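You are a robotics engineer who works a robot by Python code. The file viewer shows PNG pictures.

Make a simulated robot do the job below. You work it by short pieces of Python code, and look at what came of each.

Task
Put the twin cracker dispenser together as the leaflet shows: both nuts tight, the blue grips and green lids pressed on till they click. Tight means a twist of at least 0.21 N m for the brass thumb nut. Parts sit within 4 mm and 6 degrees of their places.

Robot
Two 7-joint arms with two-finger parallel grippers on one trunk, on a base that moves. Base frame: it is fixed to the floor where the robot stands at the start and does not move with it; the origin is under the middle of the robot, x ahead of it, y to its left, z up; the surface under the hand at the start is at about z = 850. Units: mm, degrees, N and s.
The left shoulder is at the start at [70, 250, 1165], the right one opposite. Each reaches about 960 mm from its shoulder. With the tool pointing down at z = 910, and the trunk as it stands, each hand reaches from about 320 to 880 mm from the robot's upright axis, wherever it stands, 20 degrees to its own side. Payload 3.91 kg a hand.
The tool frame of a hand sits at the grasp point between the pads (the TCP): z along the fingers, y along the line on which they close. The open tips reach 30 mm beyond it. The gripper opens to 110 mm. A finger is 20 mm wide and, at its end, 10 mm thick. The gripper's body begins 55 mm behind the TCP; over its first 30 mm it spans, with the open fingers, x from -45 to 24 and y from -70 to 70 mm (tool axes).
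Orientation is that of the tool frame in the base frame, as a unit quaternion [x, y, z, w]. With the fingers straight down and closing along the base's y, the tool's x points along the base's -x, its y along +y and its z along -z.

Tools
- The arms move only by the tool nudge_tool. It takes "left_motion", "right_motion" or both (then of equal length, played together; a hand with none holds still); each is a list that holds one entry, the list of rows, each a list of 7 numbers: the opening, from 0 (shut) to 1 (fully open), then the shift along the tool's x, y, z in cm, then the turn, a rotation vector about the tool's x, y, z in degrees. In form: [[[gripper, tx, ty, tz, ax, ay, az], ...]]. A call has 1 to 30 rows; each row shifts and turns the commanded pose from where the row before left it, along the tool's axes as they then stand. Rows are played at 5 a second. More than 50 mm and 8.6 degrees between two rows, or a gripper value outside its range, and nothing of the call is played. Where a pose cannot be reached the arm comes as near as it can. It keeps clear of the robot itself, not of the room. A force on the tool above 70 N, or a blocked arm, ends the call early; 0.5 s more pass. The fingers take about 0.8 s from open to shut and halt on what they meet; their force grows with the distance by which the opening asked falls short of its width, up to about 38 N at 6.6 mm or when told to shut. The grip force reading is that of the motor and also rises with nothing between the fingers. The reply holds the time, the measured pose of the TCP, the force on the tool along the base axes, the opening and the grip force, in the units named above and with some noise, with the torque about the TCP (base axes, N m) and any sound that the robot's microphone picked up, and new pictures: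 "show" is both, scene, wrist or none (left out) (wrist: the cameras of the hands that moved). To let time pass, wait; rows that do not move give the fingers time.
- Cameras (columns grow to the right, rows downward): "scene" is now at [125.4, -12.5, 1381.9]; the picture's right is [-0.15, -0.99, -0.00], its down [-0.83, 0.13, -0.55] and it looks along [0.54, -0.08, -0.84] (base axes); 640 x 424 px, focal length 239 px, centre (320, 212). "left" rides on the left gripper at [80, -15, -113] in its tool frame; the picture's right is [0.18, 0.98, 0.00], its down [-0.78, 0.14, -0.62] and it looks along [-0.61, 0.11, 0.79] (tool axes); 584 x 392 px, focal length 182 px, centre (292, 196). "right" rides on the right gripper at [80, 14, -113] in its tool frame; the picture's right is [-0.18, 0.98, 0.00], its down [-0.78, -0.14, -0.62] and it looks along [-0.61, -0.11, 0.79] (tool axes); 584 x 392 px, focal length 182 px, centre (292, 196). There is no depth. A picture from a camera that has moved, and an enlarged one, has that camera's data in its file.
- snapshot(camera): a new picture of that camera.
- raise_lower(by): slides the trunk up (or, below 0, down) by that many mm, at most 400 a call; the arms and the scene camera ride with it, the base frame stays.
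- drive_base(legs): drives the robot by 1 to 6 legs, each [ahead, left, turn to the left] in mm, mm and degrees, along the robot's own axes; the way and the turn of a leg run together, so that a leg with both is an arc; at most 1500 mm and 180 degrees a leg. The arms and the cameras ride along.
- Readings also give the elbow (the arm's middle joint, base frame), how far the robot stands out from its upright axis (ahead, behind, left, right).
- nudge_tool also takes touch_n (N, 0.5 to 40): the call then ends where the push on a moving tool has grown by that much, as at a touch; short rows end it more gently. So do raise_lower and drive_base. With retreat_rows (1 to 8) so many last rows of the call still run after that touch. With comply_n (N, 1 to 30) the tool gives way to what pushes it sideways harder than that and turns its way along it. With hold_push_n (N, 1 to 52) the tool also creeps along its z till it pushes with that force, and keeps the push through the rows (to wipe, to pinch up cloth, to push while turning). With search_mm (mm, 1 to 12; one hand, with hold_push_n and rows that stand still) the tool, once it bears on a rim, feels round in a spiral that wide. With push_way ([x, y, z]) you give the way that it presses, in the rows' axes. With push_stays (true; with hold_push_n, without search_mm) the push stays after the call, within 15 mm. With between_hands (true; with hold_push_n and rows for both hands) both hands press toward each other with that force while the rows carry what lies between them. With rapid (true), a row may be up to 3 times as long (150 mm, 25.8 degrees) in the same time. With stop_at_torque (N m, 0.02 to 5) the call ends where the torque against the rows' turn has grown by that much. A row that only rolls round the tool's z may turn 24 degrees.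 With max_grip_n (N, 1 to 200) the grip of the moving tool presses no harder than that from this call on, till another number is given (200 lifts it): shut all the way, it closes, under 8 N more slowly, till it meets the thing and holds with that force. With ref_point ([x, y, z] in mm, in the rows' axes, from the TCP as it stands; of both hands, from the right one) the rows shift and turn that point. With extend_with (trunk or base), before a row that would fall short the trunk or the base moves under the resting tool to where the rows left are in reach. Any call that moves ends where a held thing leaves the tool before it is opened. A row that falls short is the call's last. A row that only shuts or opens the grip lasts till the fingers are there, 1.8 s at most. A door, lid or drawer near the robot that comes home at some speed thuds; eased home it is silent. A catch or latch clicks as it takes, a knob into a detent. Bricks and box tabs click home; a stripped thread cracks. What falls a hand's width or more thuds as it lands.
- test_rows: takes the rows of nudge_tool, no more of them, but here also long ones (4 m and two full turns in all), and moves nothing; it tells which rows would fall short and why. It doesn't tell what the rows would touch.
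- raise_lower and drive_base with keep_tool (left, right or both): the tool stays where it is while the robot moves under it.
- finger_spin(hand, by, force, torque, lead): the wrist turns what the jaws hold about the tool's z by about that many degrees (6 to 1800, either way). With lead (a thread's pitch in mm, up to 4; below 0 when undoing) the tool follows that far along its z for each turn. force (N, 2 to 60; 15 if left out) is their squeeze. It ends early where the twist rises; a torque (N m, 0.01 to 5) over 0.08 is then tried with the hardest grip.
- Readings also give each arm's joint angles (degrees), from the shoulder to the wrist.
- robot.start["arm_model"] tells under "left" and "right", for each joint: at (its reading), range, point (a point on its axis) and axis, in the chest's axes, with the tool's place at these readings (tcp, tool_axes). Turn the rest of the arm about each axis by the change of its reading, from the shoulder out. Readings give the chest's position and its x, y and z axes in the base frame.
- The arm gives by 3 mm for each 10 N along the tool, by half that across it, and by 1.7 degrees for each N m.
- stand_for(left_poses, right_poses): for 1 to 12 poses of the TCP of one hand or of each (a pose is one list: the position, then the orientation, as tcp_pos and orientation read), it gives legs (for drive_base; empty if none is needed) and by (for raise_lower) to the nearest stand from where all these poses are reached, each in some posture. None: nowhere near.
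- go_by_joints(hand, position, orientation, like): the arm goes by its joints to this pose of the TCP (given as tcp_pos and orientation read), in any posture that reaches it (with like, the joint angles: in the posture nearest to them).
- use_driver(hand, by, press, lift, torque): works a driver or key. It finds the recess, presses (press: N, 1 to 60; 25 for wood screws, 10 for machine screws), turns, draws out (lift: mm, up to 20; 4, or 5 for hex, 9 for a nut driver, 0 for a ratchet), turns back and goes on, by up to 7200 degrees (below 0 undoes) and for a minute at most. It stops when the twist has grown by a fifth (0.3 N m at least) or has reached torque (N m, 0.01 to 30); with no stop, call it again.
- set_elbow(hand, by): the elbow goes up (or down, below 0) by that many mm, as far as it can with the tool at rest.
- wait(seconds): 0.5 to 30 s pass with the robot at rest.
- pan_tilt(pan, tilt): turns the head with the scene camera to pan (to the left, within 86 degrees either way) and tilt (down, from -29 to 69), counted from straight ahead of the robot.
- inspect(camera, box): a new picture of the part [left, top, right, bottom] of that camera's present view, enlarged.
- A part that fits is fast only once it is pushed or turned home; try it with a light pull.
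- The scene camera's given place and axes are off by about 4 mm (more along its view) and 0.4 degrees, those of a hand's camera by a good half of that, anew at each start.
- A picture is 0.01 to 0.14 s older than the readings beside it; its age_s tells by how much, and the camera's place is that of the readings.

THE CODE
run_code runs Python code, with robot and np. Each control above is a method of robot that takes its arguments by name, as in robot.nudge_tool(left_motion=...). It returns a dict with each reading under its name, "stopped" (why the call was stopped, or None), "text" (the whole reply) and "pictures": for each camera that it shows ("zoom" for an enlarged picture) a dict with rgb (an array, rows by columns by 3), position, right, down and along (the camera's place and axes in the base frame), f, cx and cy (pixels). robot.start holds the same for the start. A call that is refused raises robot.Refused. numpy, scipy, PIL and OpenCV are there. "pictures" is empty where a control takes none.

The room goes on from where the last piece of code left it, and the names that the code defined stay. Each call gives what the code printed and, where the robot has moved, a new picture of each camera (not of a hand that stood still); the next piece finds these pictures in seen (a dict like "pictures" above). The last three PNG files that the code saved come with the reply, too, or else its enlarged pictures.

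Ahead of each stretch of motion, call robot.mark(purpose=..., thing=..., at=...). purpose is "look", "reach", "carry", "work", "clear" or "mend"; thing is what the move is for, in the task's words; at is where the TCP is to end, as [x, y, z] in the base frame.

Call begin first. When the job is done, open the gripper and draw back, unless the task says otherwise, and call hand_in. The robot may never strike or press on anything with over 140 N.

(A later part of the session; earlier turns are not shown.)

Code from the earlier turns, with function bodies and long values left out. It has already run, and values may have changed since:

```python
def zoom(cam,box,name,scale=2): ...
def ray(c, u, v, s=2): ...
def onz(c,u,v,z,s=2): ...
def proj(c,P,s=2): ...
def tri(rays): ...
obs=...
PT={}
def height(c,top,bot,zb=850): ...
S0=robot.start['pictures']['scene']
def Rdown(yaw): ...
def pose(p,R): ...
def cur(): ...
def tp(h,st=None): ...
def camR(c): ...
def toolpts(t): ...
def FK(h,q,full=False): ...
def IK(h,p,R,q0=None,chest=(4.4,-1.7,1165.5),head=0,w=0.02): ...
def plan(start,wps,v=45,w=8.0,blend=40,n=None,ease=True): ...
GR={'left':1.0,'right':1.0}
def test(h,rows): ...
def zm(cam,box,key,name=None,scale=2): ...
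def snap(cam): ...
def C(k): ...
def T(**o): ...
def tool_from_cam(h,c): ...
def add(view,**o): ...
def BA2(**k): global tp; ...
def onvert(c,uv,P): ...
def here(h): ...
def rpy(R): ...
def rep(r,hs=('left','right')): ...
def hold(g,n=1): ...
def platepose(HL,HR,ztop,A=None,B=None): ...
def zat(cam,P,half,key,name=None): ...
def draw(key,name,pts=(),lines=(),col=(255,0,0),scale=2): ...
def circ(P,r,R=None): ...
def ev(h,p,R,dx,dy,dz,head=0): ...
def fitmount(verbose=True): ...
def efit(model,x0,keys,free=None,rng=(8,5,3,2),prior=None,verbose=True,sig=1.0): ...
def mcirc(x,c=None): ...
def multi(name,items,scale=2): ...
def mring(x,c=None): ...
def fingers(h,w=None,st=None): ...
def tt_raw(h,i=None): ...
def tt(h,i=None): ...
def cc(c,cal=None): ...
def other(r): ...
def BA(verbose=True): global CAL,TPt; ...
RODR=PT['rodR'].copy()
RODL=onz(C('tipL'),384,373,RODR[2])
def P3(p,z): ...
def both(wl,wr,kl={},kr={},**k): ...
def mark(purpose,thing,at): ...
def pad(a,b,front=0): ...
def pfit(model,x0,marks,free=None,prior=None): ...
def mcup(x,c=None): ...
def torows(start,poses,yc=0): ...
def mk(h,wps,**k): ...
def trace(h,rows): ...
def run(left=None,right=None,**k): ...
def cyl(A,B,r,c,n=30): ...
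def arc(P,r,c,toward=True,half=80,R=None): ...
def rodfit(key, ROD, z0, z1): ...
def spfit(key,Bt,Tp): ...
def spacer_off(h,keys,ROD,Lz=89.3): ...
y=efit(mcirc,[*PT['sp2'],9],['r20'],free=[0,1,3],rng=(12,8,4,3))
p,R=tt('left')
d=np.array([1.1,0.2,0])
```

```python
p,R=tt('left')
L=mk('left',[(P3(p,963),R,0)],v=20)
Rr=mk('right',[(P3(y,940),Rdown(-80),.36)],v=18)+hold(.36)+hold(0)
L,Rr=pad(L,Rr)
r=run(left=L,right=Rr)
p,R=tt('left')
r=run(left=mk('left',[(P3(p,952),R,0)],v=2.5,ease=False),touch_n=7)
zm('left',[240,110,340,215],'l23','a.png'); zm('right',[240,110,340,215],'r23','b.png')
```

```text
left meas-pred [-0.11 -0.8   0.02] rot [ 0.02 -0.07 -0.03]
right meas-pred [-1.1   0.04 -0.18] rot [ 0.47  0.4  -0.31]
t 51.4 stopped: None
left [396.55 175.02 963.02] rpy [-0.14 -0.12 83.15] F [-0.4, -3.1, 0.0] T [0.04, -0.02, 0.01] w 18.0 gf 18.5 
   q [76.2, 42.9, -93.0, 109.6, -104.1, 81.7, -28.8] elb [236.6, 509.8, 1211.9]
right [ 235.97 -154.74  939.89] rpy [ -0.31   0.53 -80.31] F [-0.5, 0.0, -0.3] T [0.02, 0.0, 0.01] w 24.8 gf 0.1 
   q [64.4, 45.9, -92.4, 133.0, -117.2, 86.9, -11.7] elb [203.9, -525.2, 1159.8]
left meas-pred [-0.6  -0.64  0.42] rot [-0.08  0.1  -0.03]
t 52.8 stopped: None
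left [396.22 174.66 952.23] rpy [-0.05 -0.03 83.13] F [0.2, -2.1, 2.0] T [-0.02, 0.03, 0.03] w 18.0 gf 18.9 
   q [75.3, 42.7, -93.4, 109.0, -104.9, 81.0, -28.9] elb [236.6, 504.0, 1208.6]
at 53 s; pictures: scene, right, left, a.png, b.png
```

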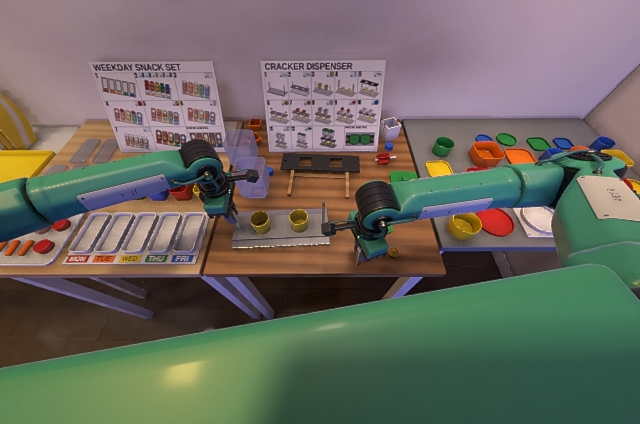

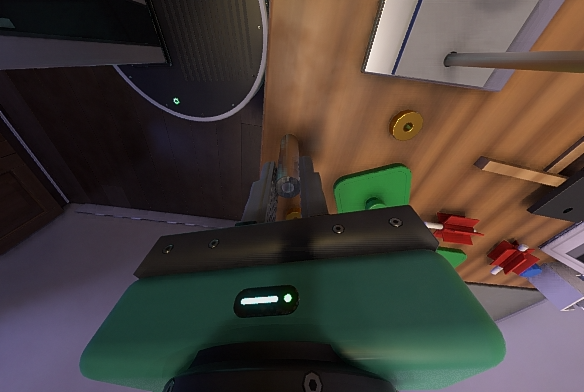

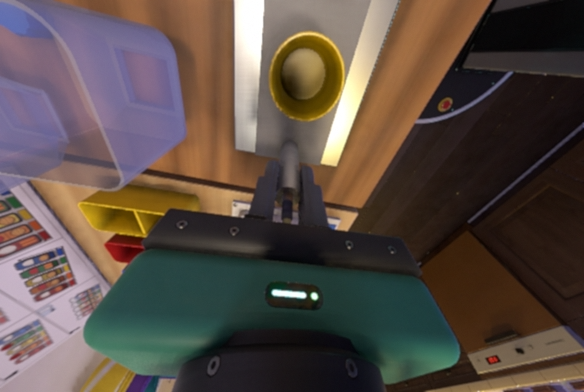

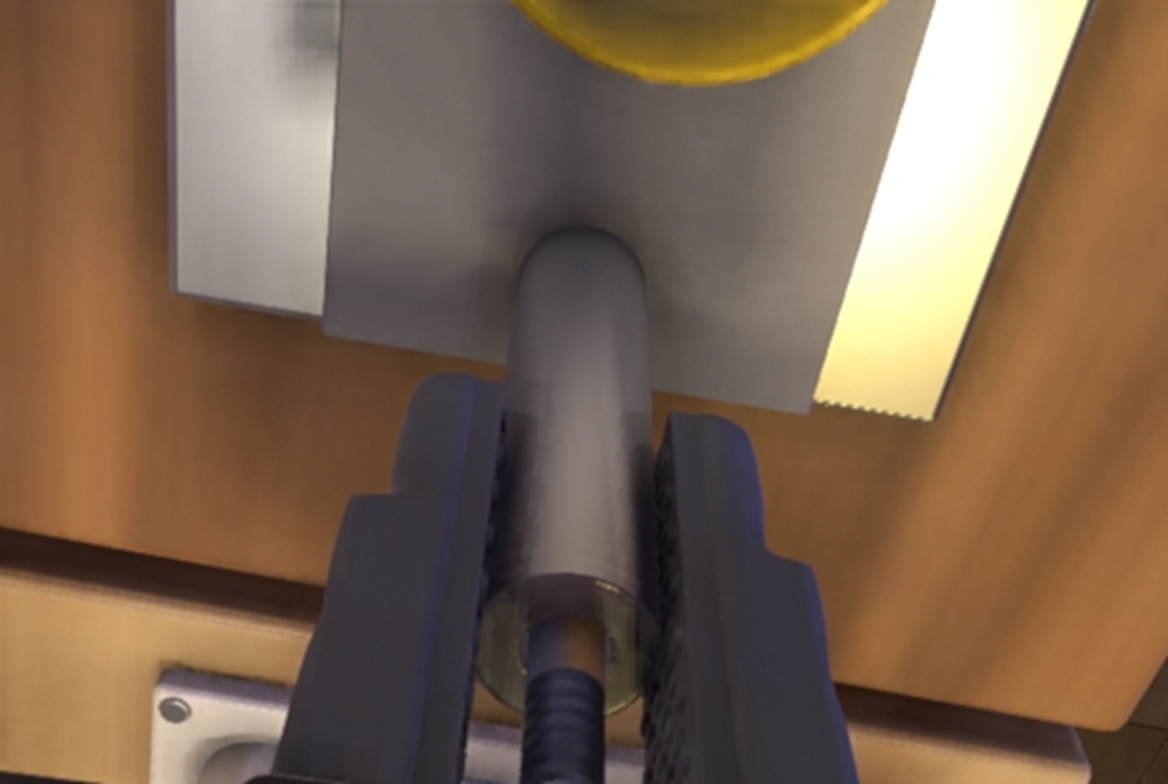

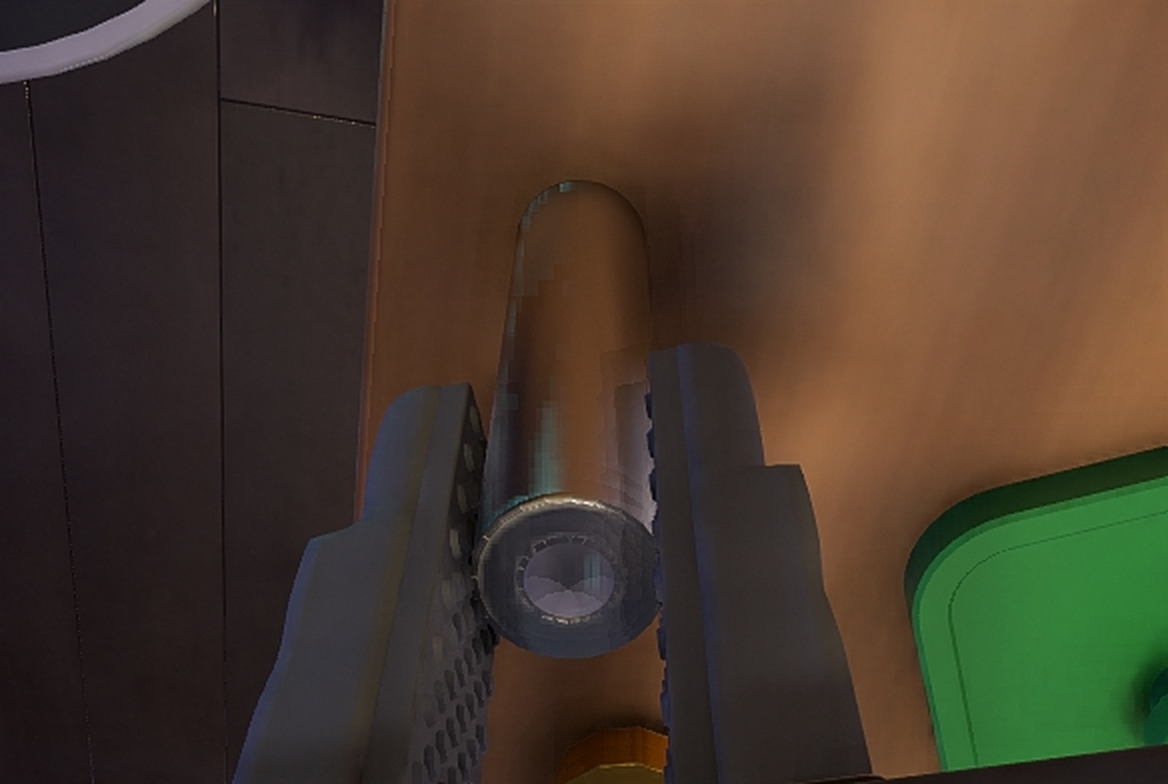

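```python
print(cur()['right_gripper_width'],cur()['right_grasp_force'])
pl,Rl=tt('left'); pr,Rr_=tt('right')
GR['left']=.36
L=hold(.36,2)+mk('left',[(P3(pl,1050),Rl,.36),(np.array([420,340,1090.]),Rdown(70),.36)],v=40,blend=35)
Rr=hold(0,2)+mk('right',[(P3(pr,990),Rr_,0),(np.array([300,-125,1095.]),Rdown(-85),0),(P3(RODR,1097),Rdown(-90),0),(P3(RODR,984.6+6+89.3),Rdown(-90),0)],v=35,blend=[30,40,12,0])
L,Rr=pad(L,Rr)
t=robot.test_rows(left_motion=[L],right_motion=[Rr])['text']; print(t); print(np.hstack([trace('left',L),trace('right',Rr)]).round(0))
if t.startswith('every'):
    mark('carry','steel spacer onto the right rod',P3(RODR,957))
    r=run(left=L,right=Rr)
    zm('right',[240,100,340,205],'r24','b.png'); zat('scene',P3(RODR,970),30,'s24','c.png')
    d=spacer_off('right',['r24','s24'],RODR)
```

```text
19.2 18.5
every row is in reach
[[ 396.  175.  952.  236. -155.  940.]
 [ 396.  175.  952.  236. -155.  940.]
 [ 396.  175.  972.  236. -155.  957.]
 [ 396.  175. 1011.  240. -153.  991.]
 [ 398.  187. 1047.  255. -146. 1021.]
 [ 403.  223. 1062.  273. -138. 1050.]
 [ 409.  260. 1071.  291. -128. 1077.]
 [ 414.  298. 1080.  317. -113. 1093.]
 [ 418.  327. 1087.  345.  -93. 1096.]
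 [ 420.  340. 1090.  365.  -79. 1092.]
 [ 420.  340. 1090.  366.  -79. 1080.]]
left meas-pred [ 1.04 -1.53 -0.58] rot [-0.21 -0.1  -0.25]
right meas-pred [-0.67  0.89 -0.96] rot [-0.51 -0.18  0.21]
t 56.9 stopped: None
left [ 420.96  338.6  1089.47] rpy [-0.17  0.16 69.75] F [0.2, -0.9, -0.7] T [0.01, -0.01, 0.0] w 39.0 gf 0.0 
   q [86.8, 61.9, -86.2, 108.3, -91.2, 91.1, -63.8] elb [147.3, 593.2, 1274.1]
right [ 365.21  -78.15 1079.03] rpy [  0.17  -0.51 -89.79] F [0.2, -0.2, 0.1] T [0.0, 0.01, -0.03] w 19.2 gf 18.9 
   q [80.3, 30.8, -80.8, 113.9, -96.4, 97.6, -8.4] elb [287.1, -437.7, 1228.4]
r24 rod [-0.46  4.01] sp [-1.24  8.7 ] [-0.98  0.2   0.  ]
s24 rod [-0.01  3.98] sp [-0.1   9.99] [-0.19 -0.98  0.  ]
move by [-0.45  0.03] model [ 0.34 -0.02]
at 57 s; pictures: scene, right, left, b.png, c.png, a.png
```

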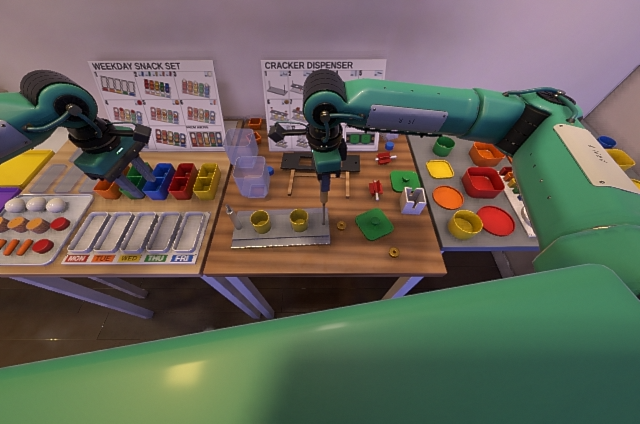

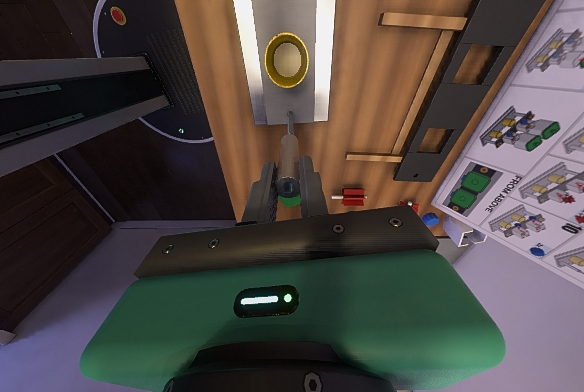

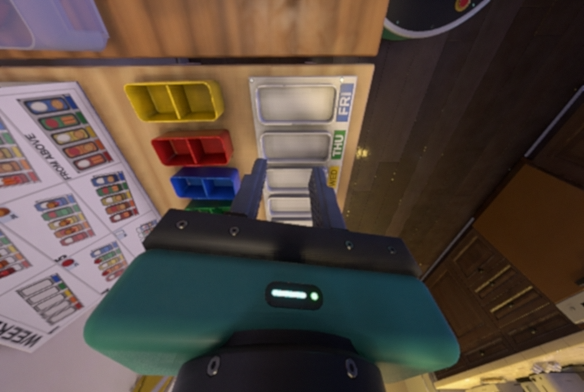

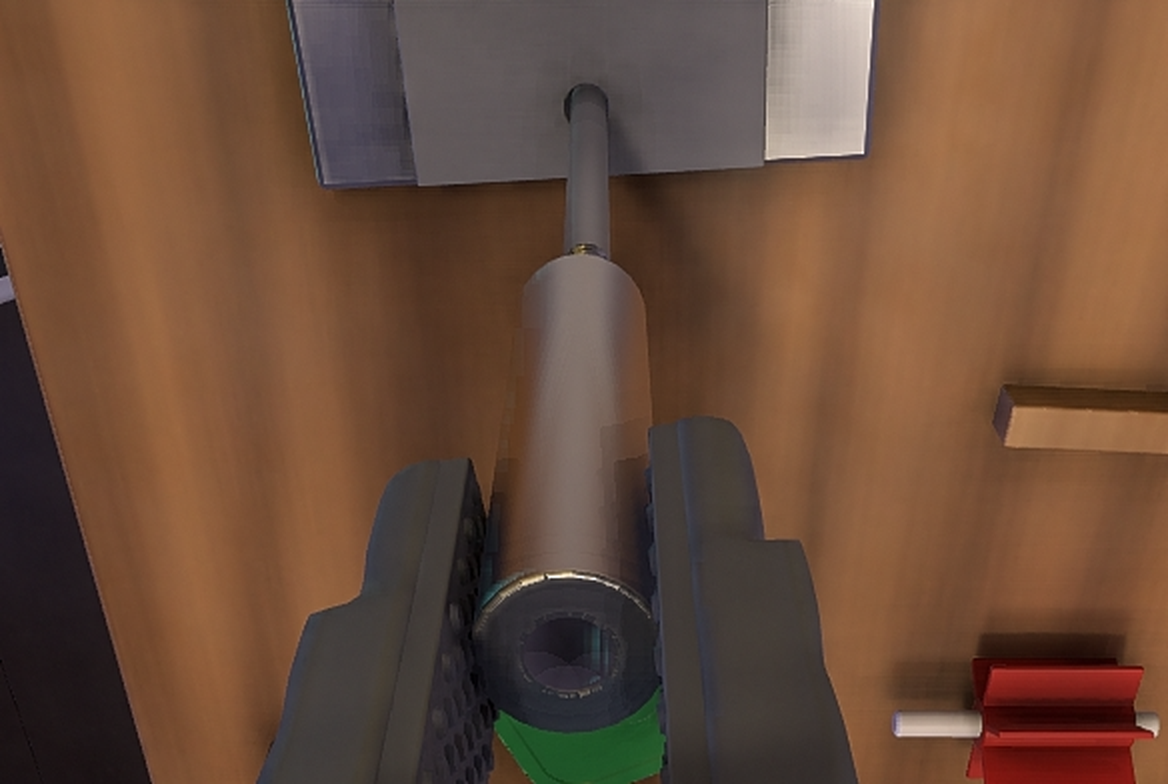

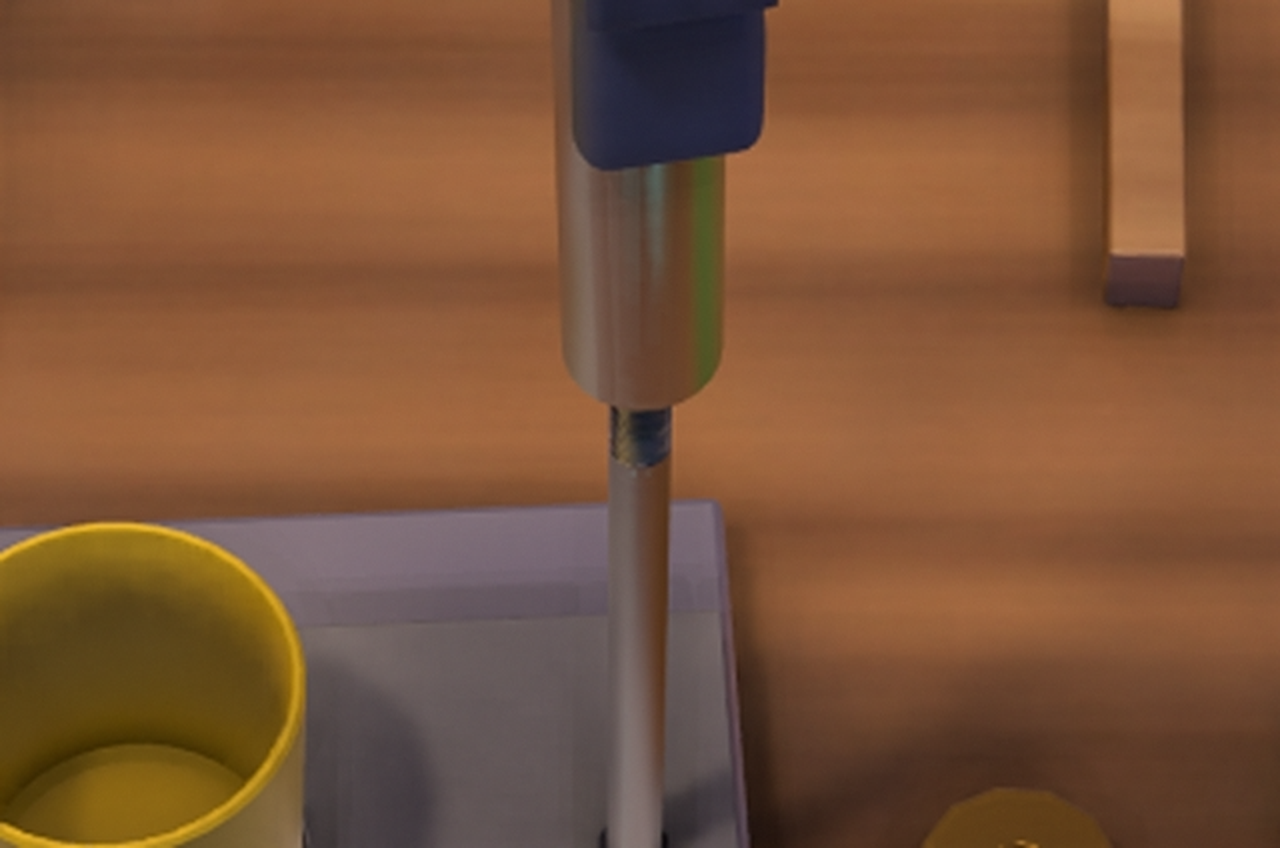

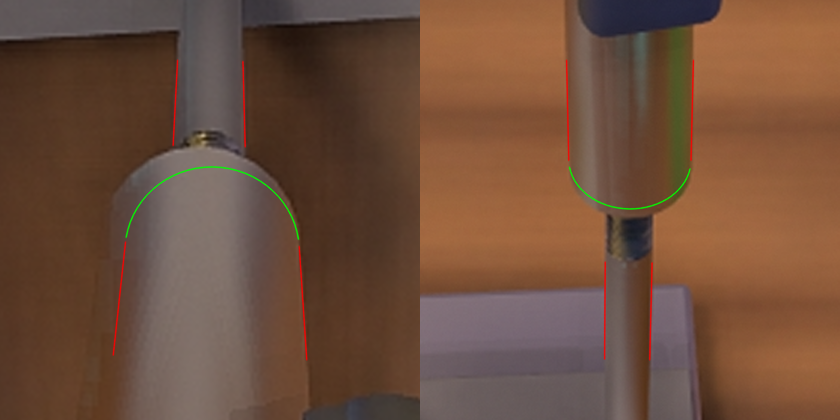

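```python
p,R=tt('right'); d=np.array([0.85,-0.15,0])
r=run(right=mk('right',[(p+d-[0,0,2.5],R,0),(p+d-[0,0,23],R,0)],v=4.5,blend=1,ease=False),touch_n=4)
zm('right',[240,100,340,205],'r25','b.png')
```

```text
right meas-pred [-0.27 -1.03  1.2 ] rot [-0.1   0.05  0.05]
t 58.5 stopped: None
right [ 365.9   -78.9  1056.73] rpy [  0.12  -0.61 -89.74] F [0.8, -0.4, 1.1] T [-0.03, -0.06, 0.01] w 19.2 gf 18.6 
   q [78.5, 30.9, -82.1, 113.5, -98.8, 96.1, -9.0] elb [286.8, -438.7, 1213.3]
at 58 s; pictures: scene, right, b.png
```

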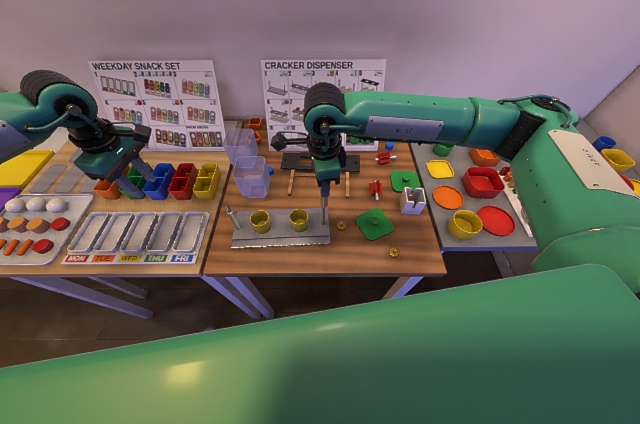

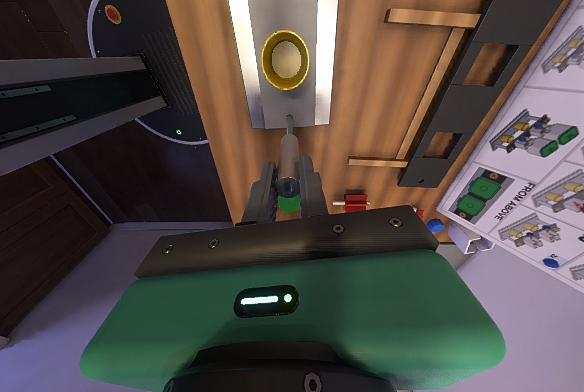

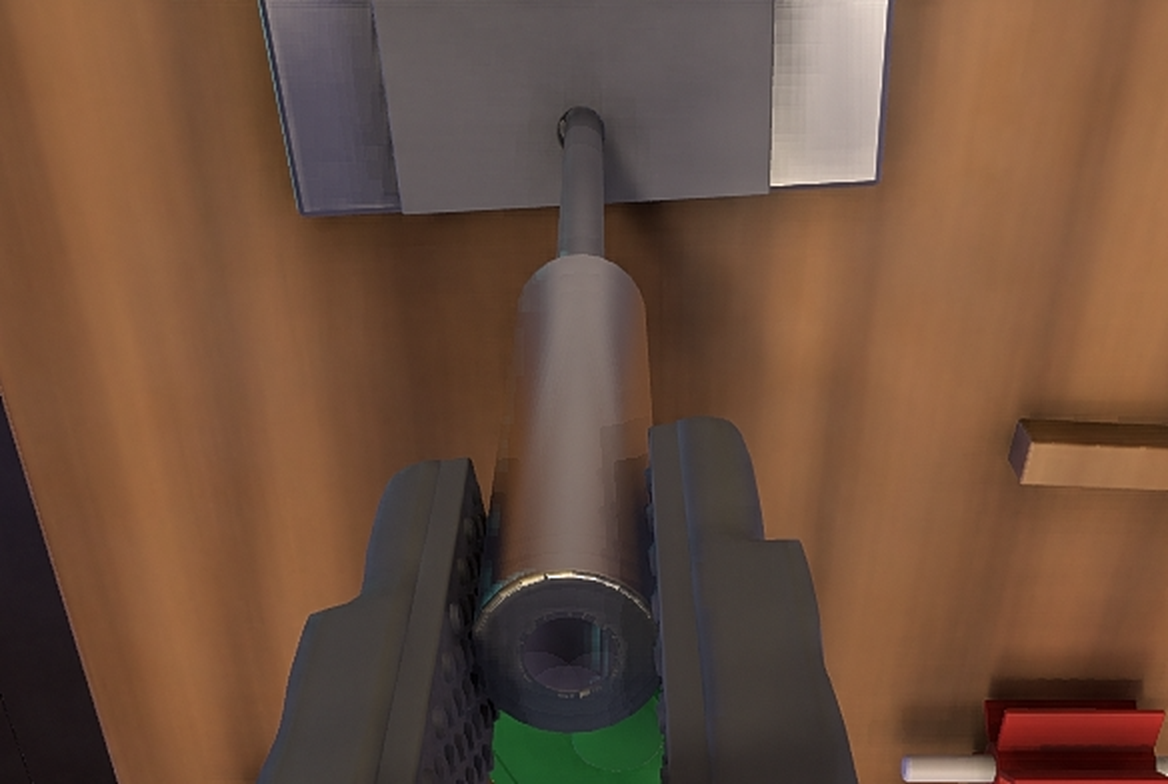

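```python
p,R=tt('right')
rows=mk('right',[(P3(p,961)+[.3,0,0],Rdown(-89.8),0)],v=20)
rows+=[[0,0,0,.3,0,0,0],[0,0,0,.25,0,0,0]]
r=run(right=rows)
zm('right',[240,100,340,205],'r26','b.png')
```

```text
right meas-pred [-0.39  0.6   3.14] rot [ 0.16 -0.01 -0.11]
t 60.4 stopped: None
right [365.83 -78.33 958.48] rpy [  0.01   0.16 -89.91] F [-0.2, -4.2, 10.5] T [-0.03, 0.12, 0.03] w 19.2 gf 18.1 
   q [70.5, 31.0, -87.6, 110.0, -108.5, 88.3, -11.4] elb [273.2, -437.7, 1166.7]
at 60 s; pictures: scene, right, b.png
```

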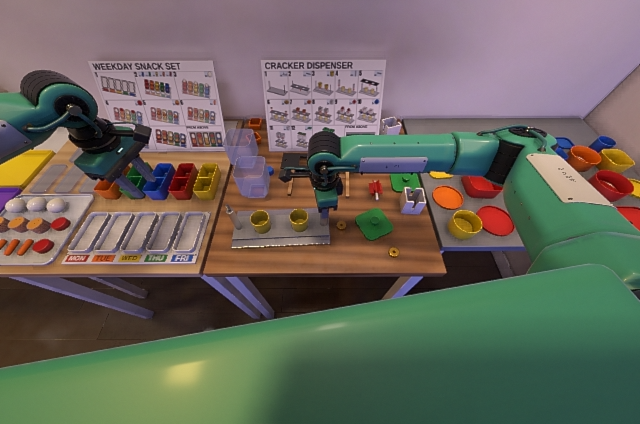

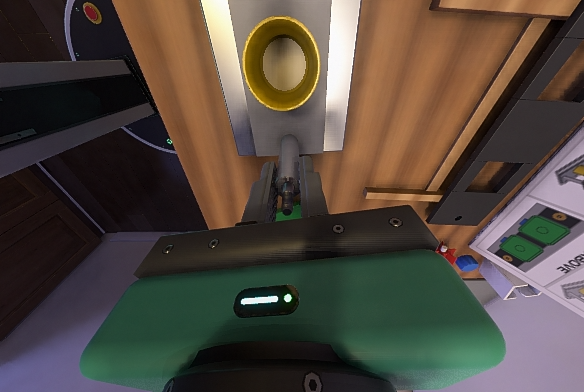

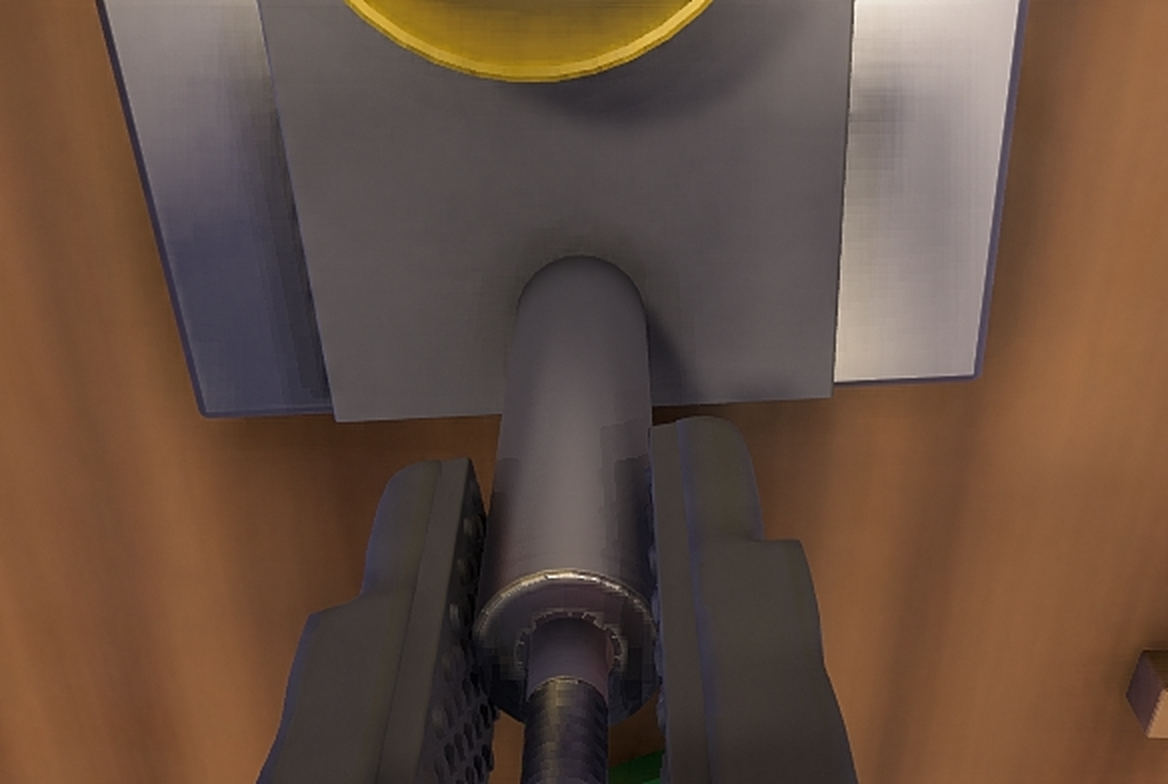

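```python
S0c=cc(dict(S0,cam='scene',st=0)); sc=cc(snap('scene')); R0c=cc(dict(robot.start['pictures']['right'],cam='right',st=0)); L0c=cc(dict(robot.start['pictures']['left'],cam='left',st=0))
TL=tri([ray(S0c,252,33,1),ray(R0c,536,334,1),ray(sc,261,60,1)]); print(TL)
n=np.array([.986,-.167,0]); bc=(PT['b_lh']+PT['b_rh'])/2; print((TL[0]-bc)@n,(PT['leafL']-bc)@n,(PT['leafR']-bc)@n)
d=PT['b_lh']-PT['b_rh']; by=np.degrees(np.arctan2(d[1],d[0]))-180; print(bc,by)
p,R=tt('right'); GR['right']=.36
rows=hold(.36)+mk('right',[(P3(p,1045),R,.36),(P3(bc,1030)-n*20,Rdown(by),.87),(P3(bc,950),Rdown(by),.87)],v=42,blend=[30,50,0]); test('right',rows); print(trace('right',rows).round(0))
```

```text
(array([ 882.42,   44.42, 1114.2 ]), [2.04, 1.65, 0.7])
225.15414367572345 75.3294756026588 75.31061961719988
[ 627.2  -114.21  870.38] -102.89371879521747
right 12 rows: every row is in reach
[[ 366.  -78.  958.]
 [ 366.  -78.  979.]
 [ 366.  -78. 1019.]
 [ 393.  -82. 1043.]
 [ 433.  -87. 1041.]
 [ 473.  -93. 1038.]
 [ 513.  -98. 1036.]
 [ 553. -104. 1033.]
 [ 592. -109. 1024.]
 [ 616. -112.  993.]
 [ 624. -114.  964.]
 [ 627. -114.  950.]]
at 60 s; pictures: scene
```

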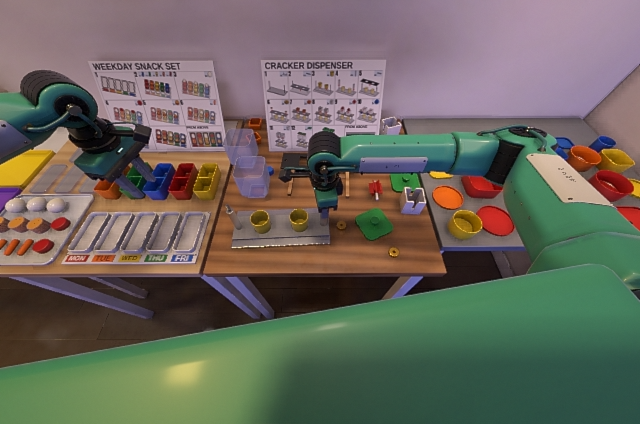

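```python
mark('reach','black plate with the square holes',P3(bc,892))
r=run(right=rows)
zm('scene',[272,140,372,200],'s27','a.png'); zm('right',[170,0,420,220],'r27','b.png'); zm('scene',[220,190,340,265],'s27b','c.png')
```

```text
right meas-pred [ 0.3  -2.01 -2.05] rot [-0.1   0.09 -0.04]
t 64.3 stopped: None
right [ 627.49 -116.15  948.01] rpy [  -0.06   -0.12 -102.94] F [0.1, -0.3, -0.2] T [0.0, -0.01, -0.02] w 95.9 gf 0.1 
   q [75.4, 13.8, -83.5, 51.9, -103.1, 83.5, -39.3] elb [323.2, -326.6, 1187.4]
at 64 s; pictures: scene, right, a.png, b.png, c.png
```

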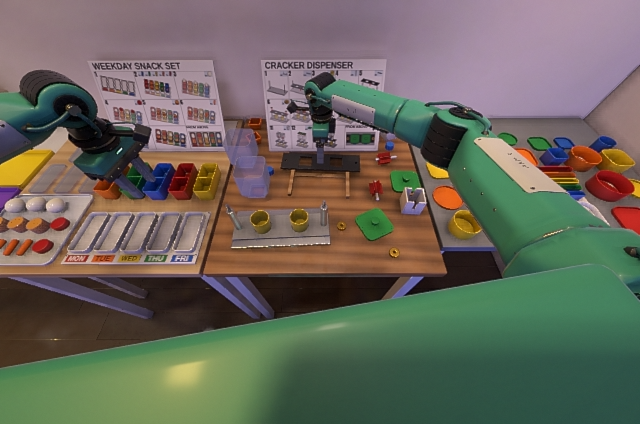

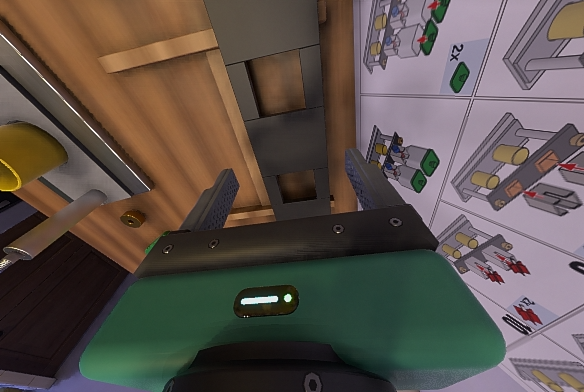

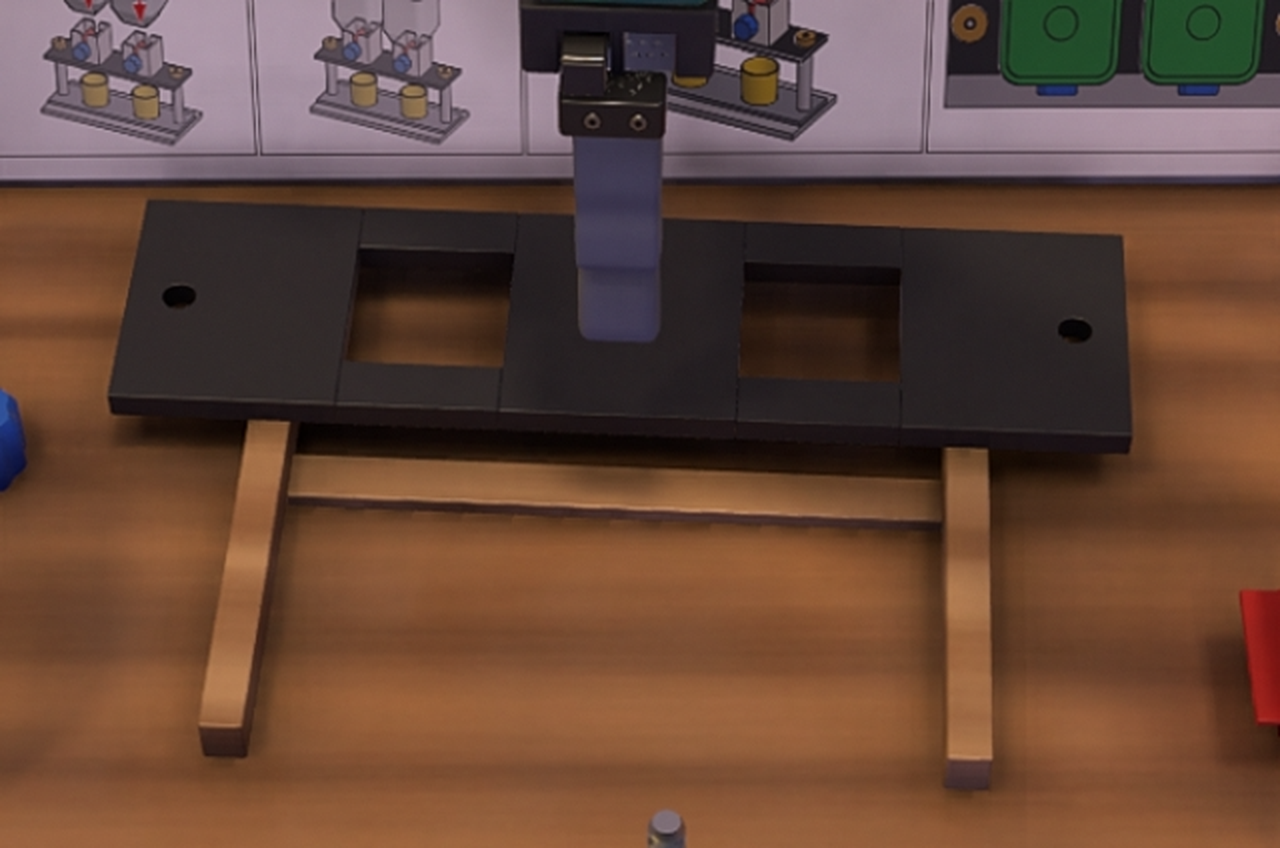

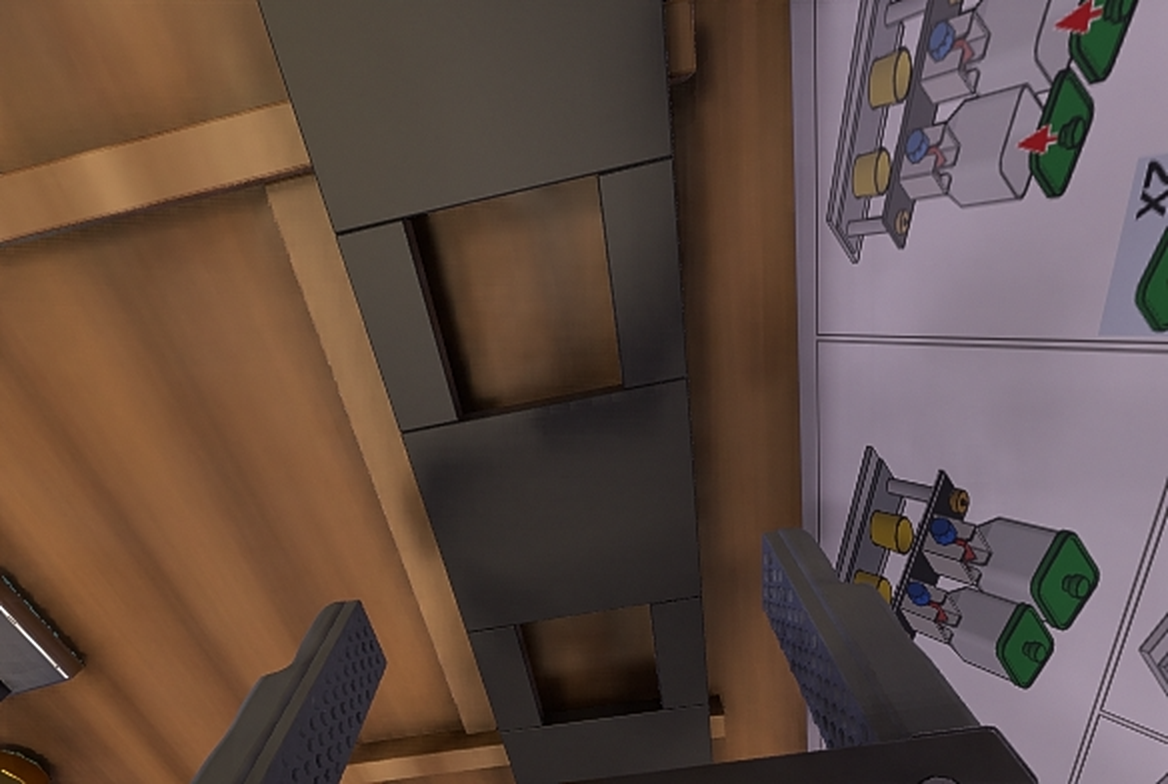

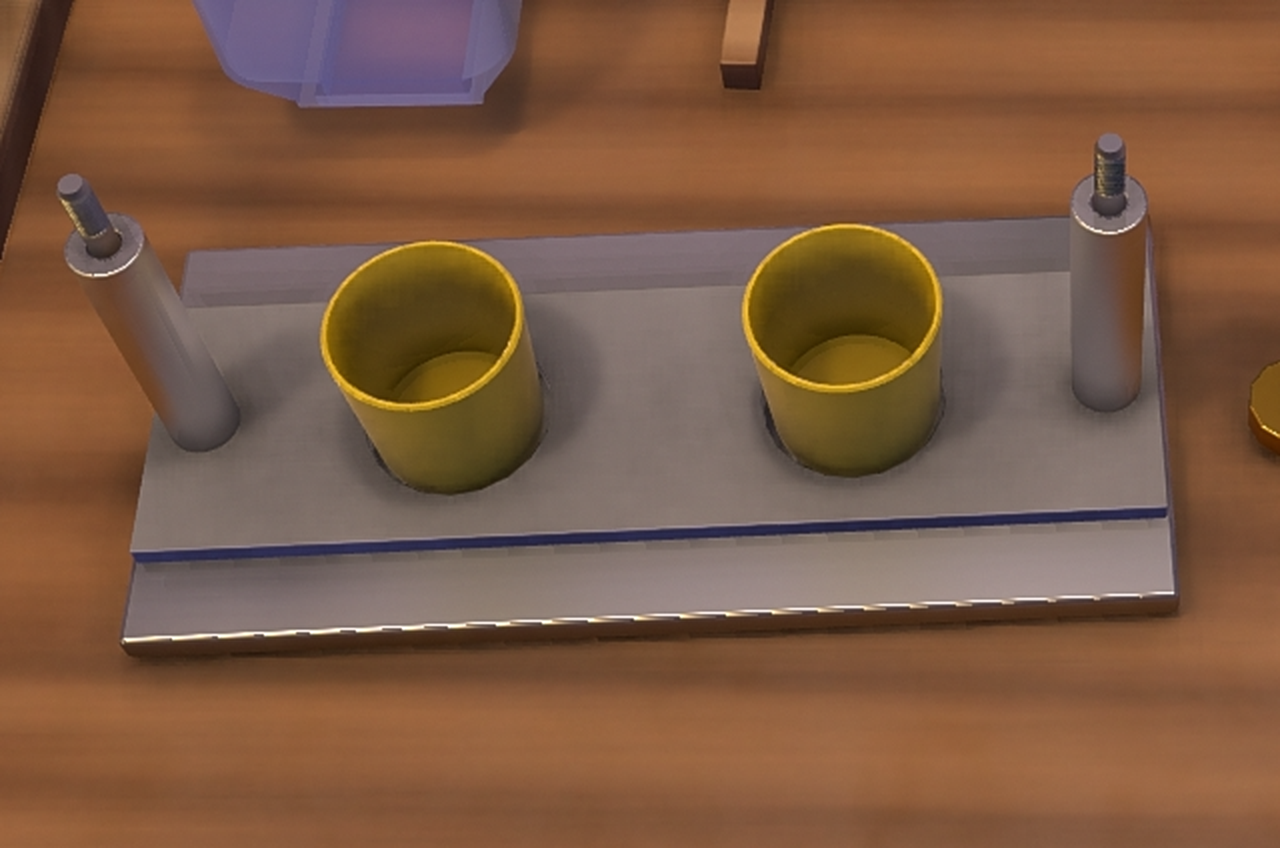

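```python
print('rods',onz(C('s27b'),70,184,RODL[2])-RODL,onz(C('s27b'),1110,144,RODR[2])-RODR)
print('holes',onz(C('s27'),179,296,870.4)-PT['b_lh'],onz(C('s27'),1074,330,870.4)-PT['b_rh'])
add('r27',bi_n=(468,632),bi_f=(702,596),bo_n=(501,731),bo_f=(708,705),sq_in=(515,625),sq_if=(651,604),sq_on=(543,724),sq_of=(661,709))
for k in ['bi_n','bi_f','bo_n','bo_f','sq_in','sq_if','sq_on','sq_of']: print(k,onz(C('r27'),*obs[k]['r27'],870.4)-PT[k])
sq=np.array([onz(C('r27'),*uv,870.4) for uv in [(402,220),(597,177),(624,388),(459,420)]]); print(sq,[np.linalg.norm(sq[i]-sq[i-1]) for i in range(4)], np.linalg.norm(sq.mean(0)-bc))
r=run(right=mk('right',[(P3(bc,891),Rdown(by),.87)],v=20)+hold(.87)+hold(0),max_grip_n=200)
zm('scene',[272,140,372,200],'s28','a.png'); zm('right',[170,0,420,220],'r28','b.png')
```

```text
rods [-0.4  -0.05  0.  ] [-0.74  0.16  0.  ]
holes [-0.52  0.02  0.01] [-0.1   0.24  0.02]
bi_n [ 1.11 -0.84  0.13]
bi_f [ 2.   -0.85  0.02]
bo_n [ 1.35 -0.33  0.09]
bo_f [ 1.3  -1.5  -0.06]
sq_in [ 0.76 -0.53  0.13]
sq_if [ 1.04 -0.6   0.05]
sq_on [1.36 0.02 0.07]
sq_of [ 0.11 -0.47 -0.01]
[[622.52 -32.69 870.4 ]
 [667.42 -43.36 870.4 ]
 [657.66 -87.15 870.4 ]
 [612.89 -76.91 870.4 ]] [np.float64(45.25318748594599), np.float64(46.15360661217456), np.float64(44.85914915735523), np.float64(45.926666748095)] 55.69961213102495
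right meas-pred [ 0.13  0.46 -0.76] rot [ 0.36 -0.1   0.1 ]
t 66.6 stopped: None
right [ 627.29 -113.9   890.48] rpy [   0.02    0.37 -102.79] F [0.4, 0.0, 0.8] T [0.02, -0.01, 0.02] w 79.1 gf 38.6 
   q [71.6, 11.3, -84.6, 46.1, -104.2, 78.4, -42.1] elb [313.8, -307.6, 1157.5]
at 67 s; pictures: scene, right, a.png, b.png
```

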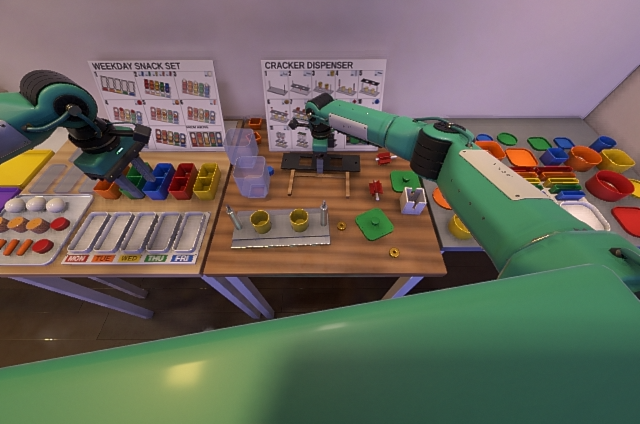

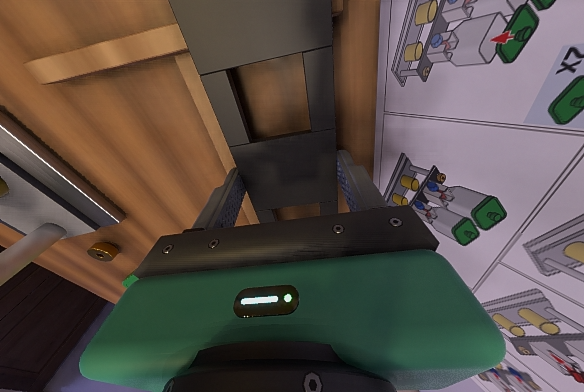

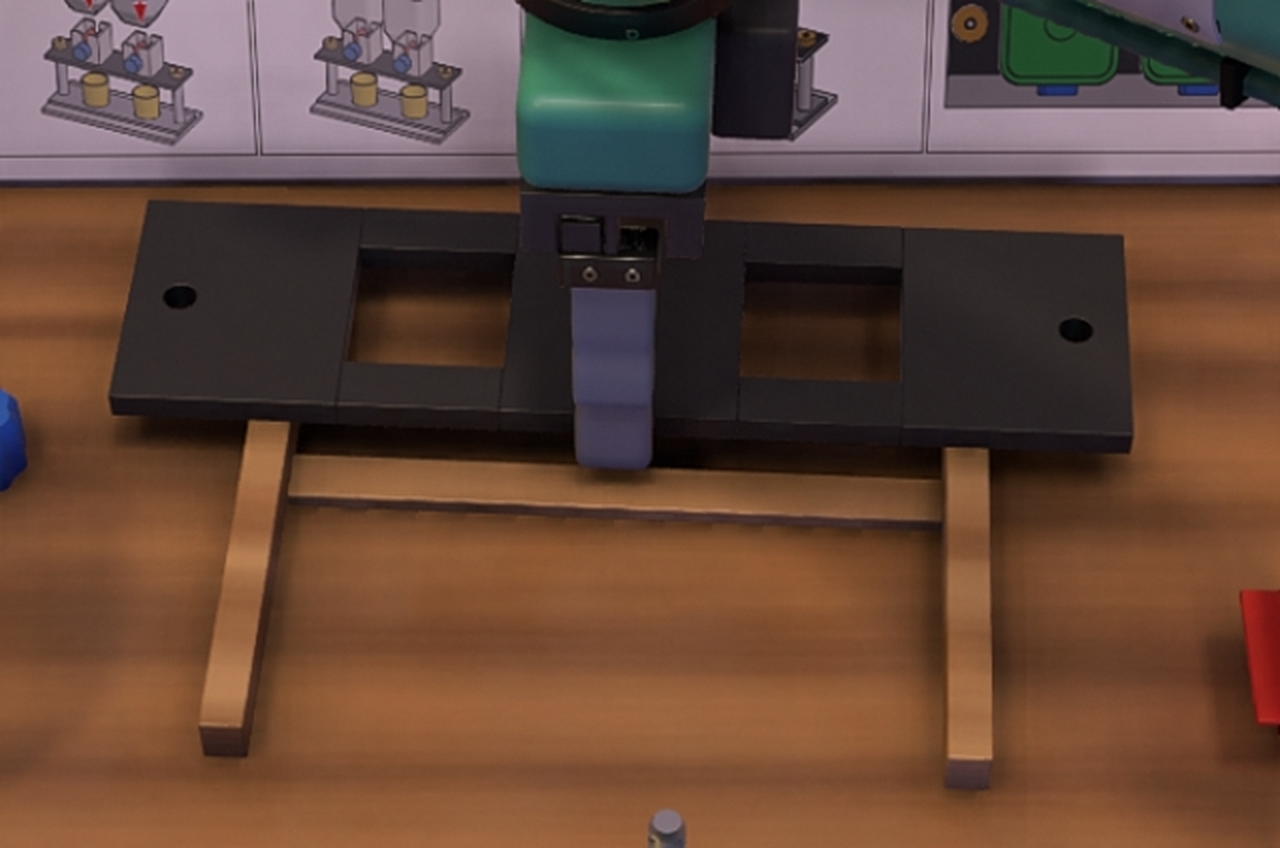

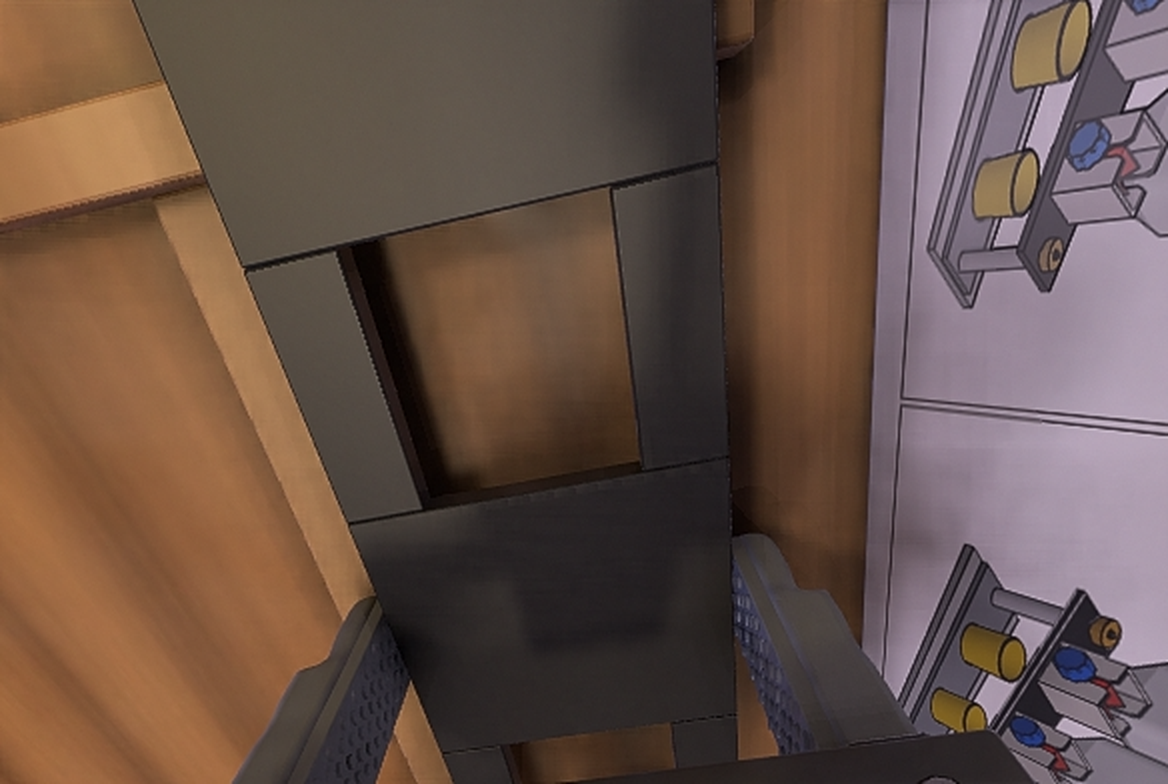

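```python
p,R=tt('right')
sq=np.array([onz(C('r28'),*uv,870.4) for uv in [(337,250),(611,187),(644,470),(423,510)]]); e=np.array([onz(C('r28'),*uv,870.4) for uv in [(135,0),(441,752),(715,0),(736,715)]])
print(R.inv().apply(sq-p),R.inv().apply(e-p))
hl=onz(C('s28'),180,296,870.4); hr=onz(C('s28'),1075,330,870.4); HL=R.inv().apply(hl-p); HR=R.inv().apply(hr-p); print(HL,HR)
sc=R.inv().apply(sq.mean(0)-p); off=sc-(HL+(HR-HL)*(128-55.8)/256); print('off',off)
HL=HL+off*[1,1,0]; HR=HR+off*[1,1,0]
pt,Rt=platepose(HL,HR,984.6+7+6); print(pt,rpy(Rt))
mark('carry','black plate onto the rods',P3(pt,985))
rows=mk('right',[(p+[-15,0,150],R,0),(pt+[0,0,22],Rt,0),(pt,Rt,0)],v=35,blend=[35,20,0]); test('right',rows)
r=run(right=rows)
p,R=tt('right'); hl=p+R.apply(HL); hr=p+R.apply(HR); print(hl,hr,RODL,RODR)
zat('scene',hl,24,'k1'); draw('k1','a.png',lines=[circ(hl,5),(circ(RODL,3),(0,255,0))])
zat('scene',hr,24,'k2'); draw('k2','b.png',lines=[circ(hr,5),(circ(RODR,3),(0,255,0))])
zm('right',[170,0,420,220],'r29','c.png')
```

```text
[[ 77.52 -23.23  20.58]
 [ 77.59  23.04  20.6 ]
 [ 32.16  23.21  20.3 ]
 [ 32.05 -23.22  20.28]] [[109.8  -39.73  20.79]
 [-34.07 -39.89  19.85]
 [ 95.35  40.3   20.72]
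 [-35.04  39.71  19.87]]
[127.38  -0.35  20.91] [-128.43   -0.42   19.25]
off [-0.41  0.32 -0.  ]
[ 381.37   49.05 1017.68] [  0.     0.   -96.88]
right 14 rows: every row is in reach
right meas-pred [ 2.1   0.62 -2.87] rot [-0.47 -0.06 -0.47]
t 69.8 stopped: None
right [ 383.3    49.61 1015.05] rpy [  0.11  -0.46 -97.34] F [-0.6, 0.4, -1.9] T [0.04, 0.01, 0.06] w 79.1 gf 38.3 
   q [76.5, 12.3, -85.8, 97.8, -103.2, 93.4, 1.8] elb [321.8, -316.0, 1194.8]
[399.52 175.38 993.12] [366.74 -78.31 996.83] [396.56 175.22 984.58] [365.83 -78.96 984.58]
at 70 s; pictures: scene, right, a.png, b.png, c.png
```

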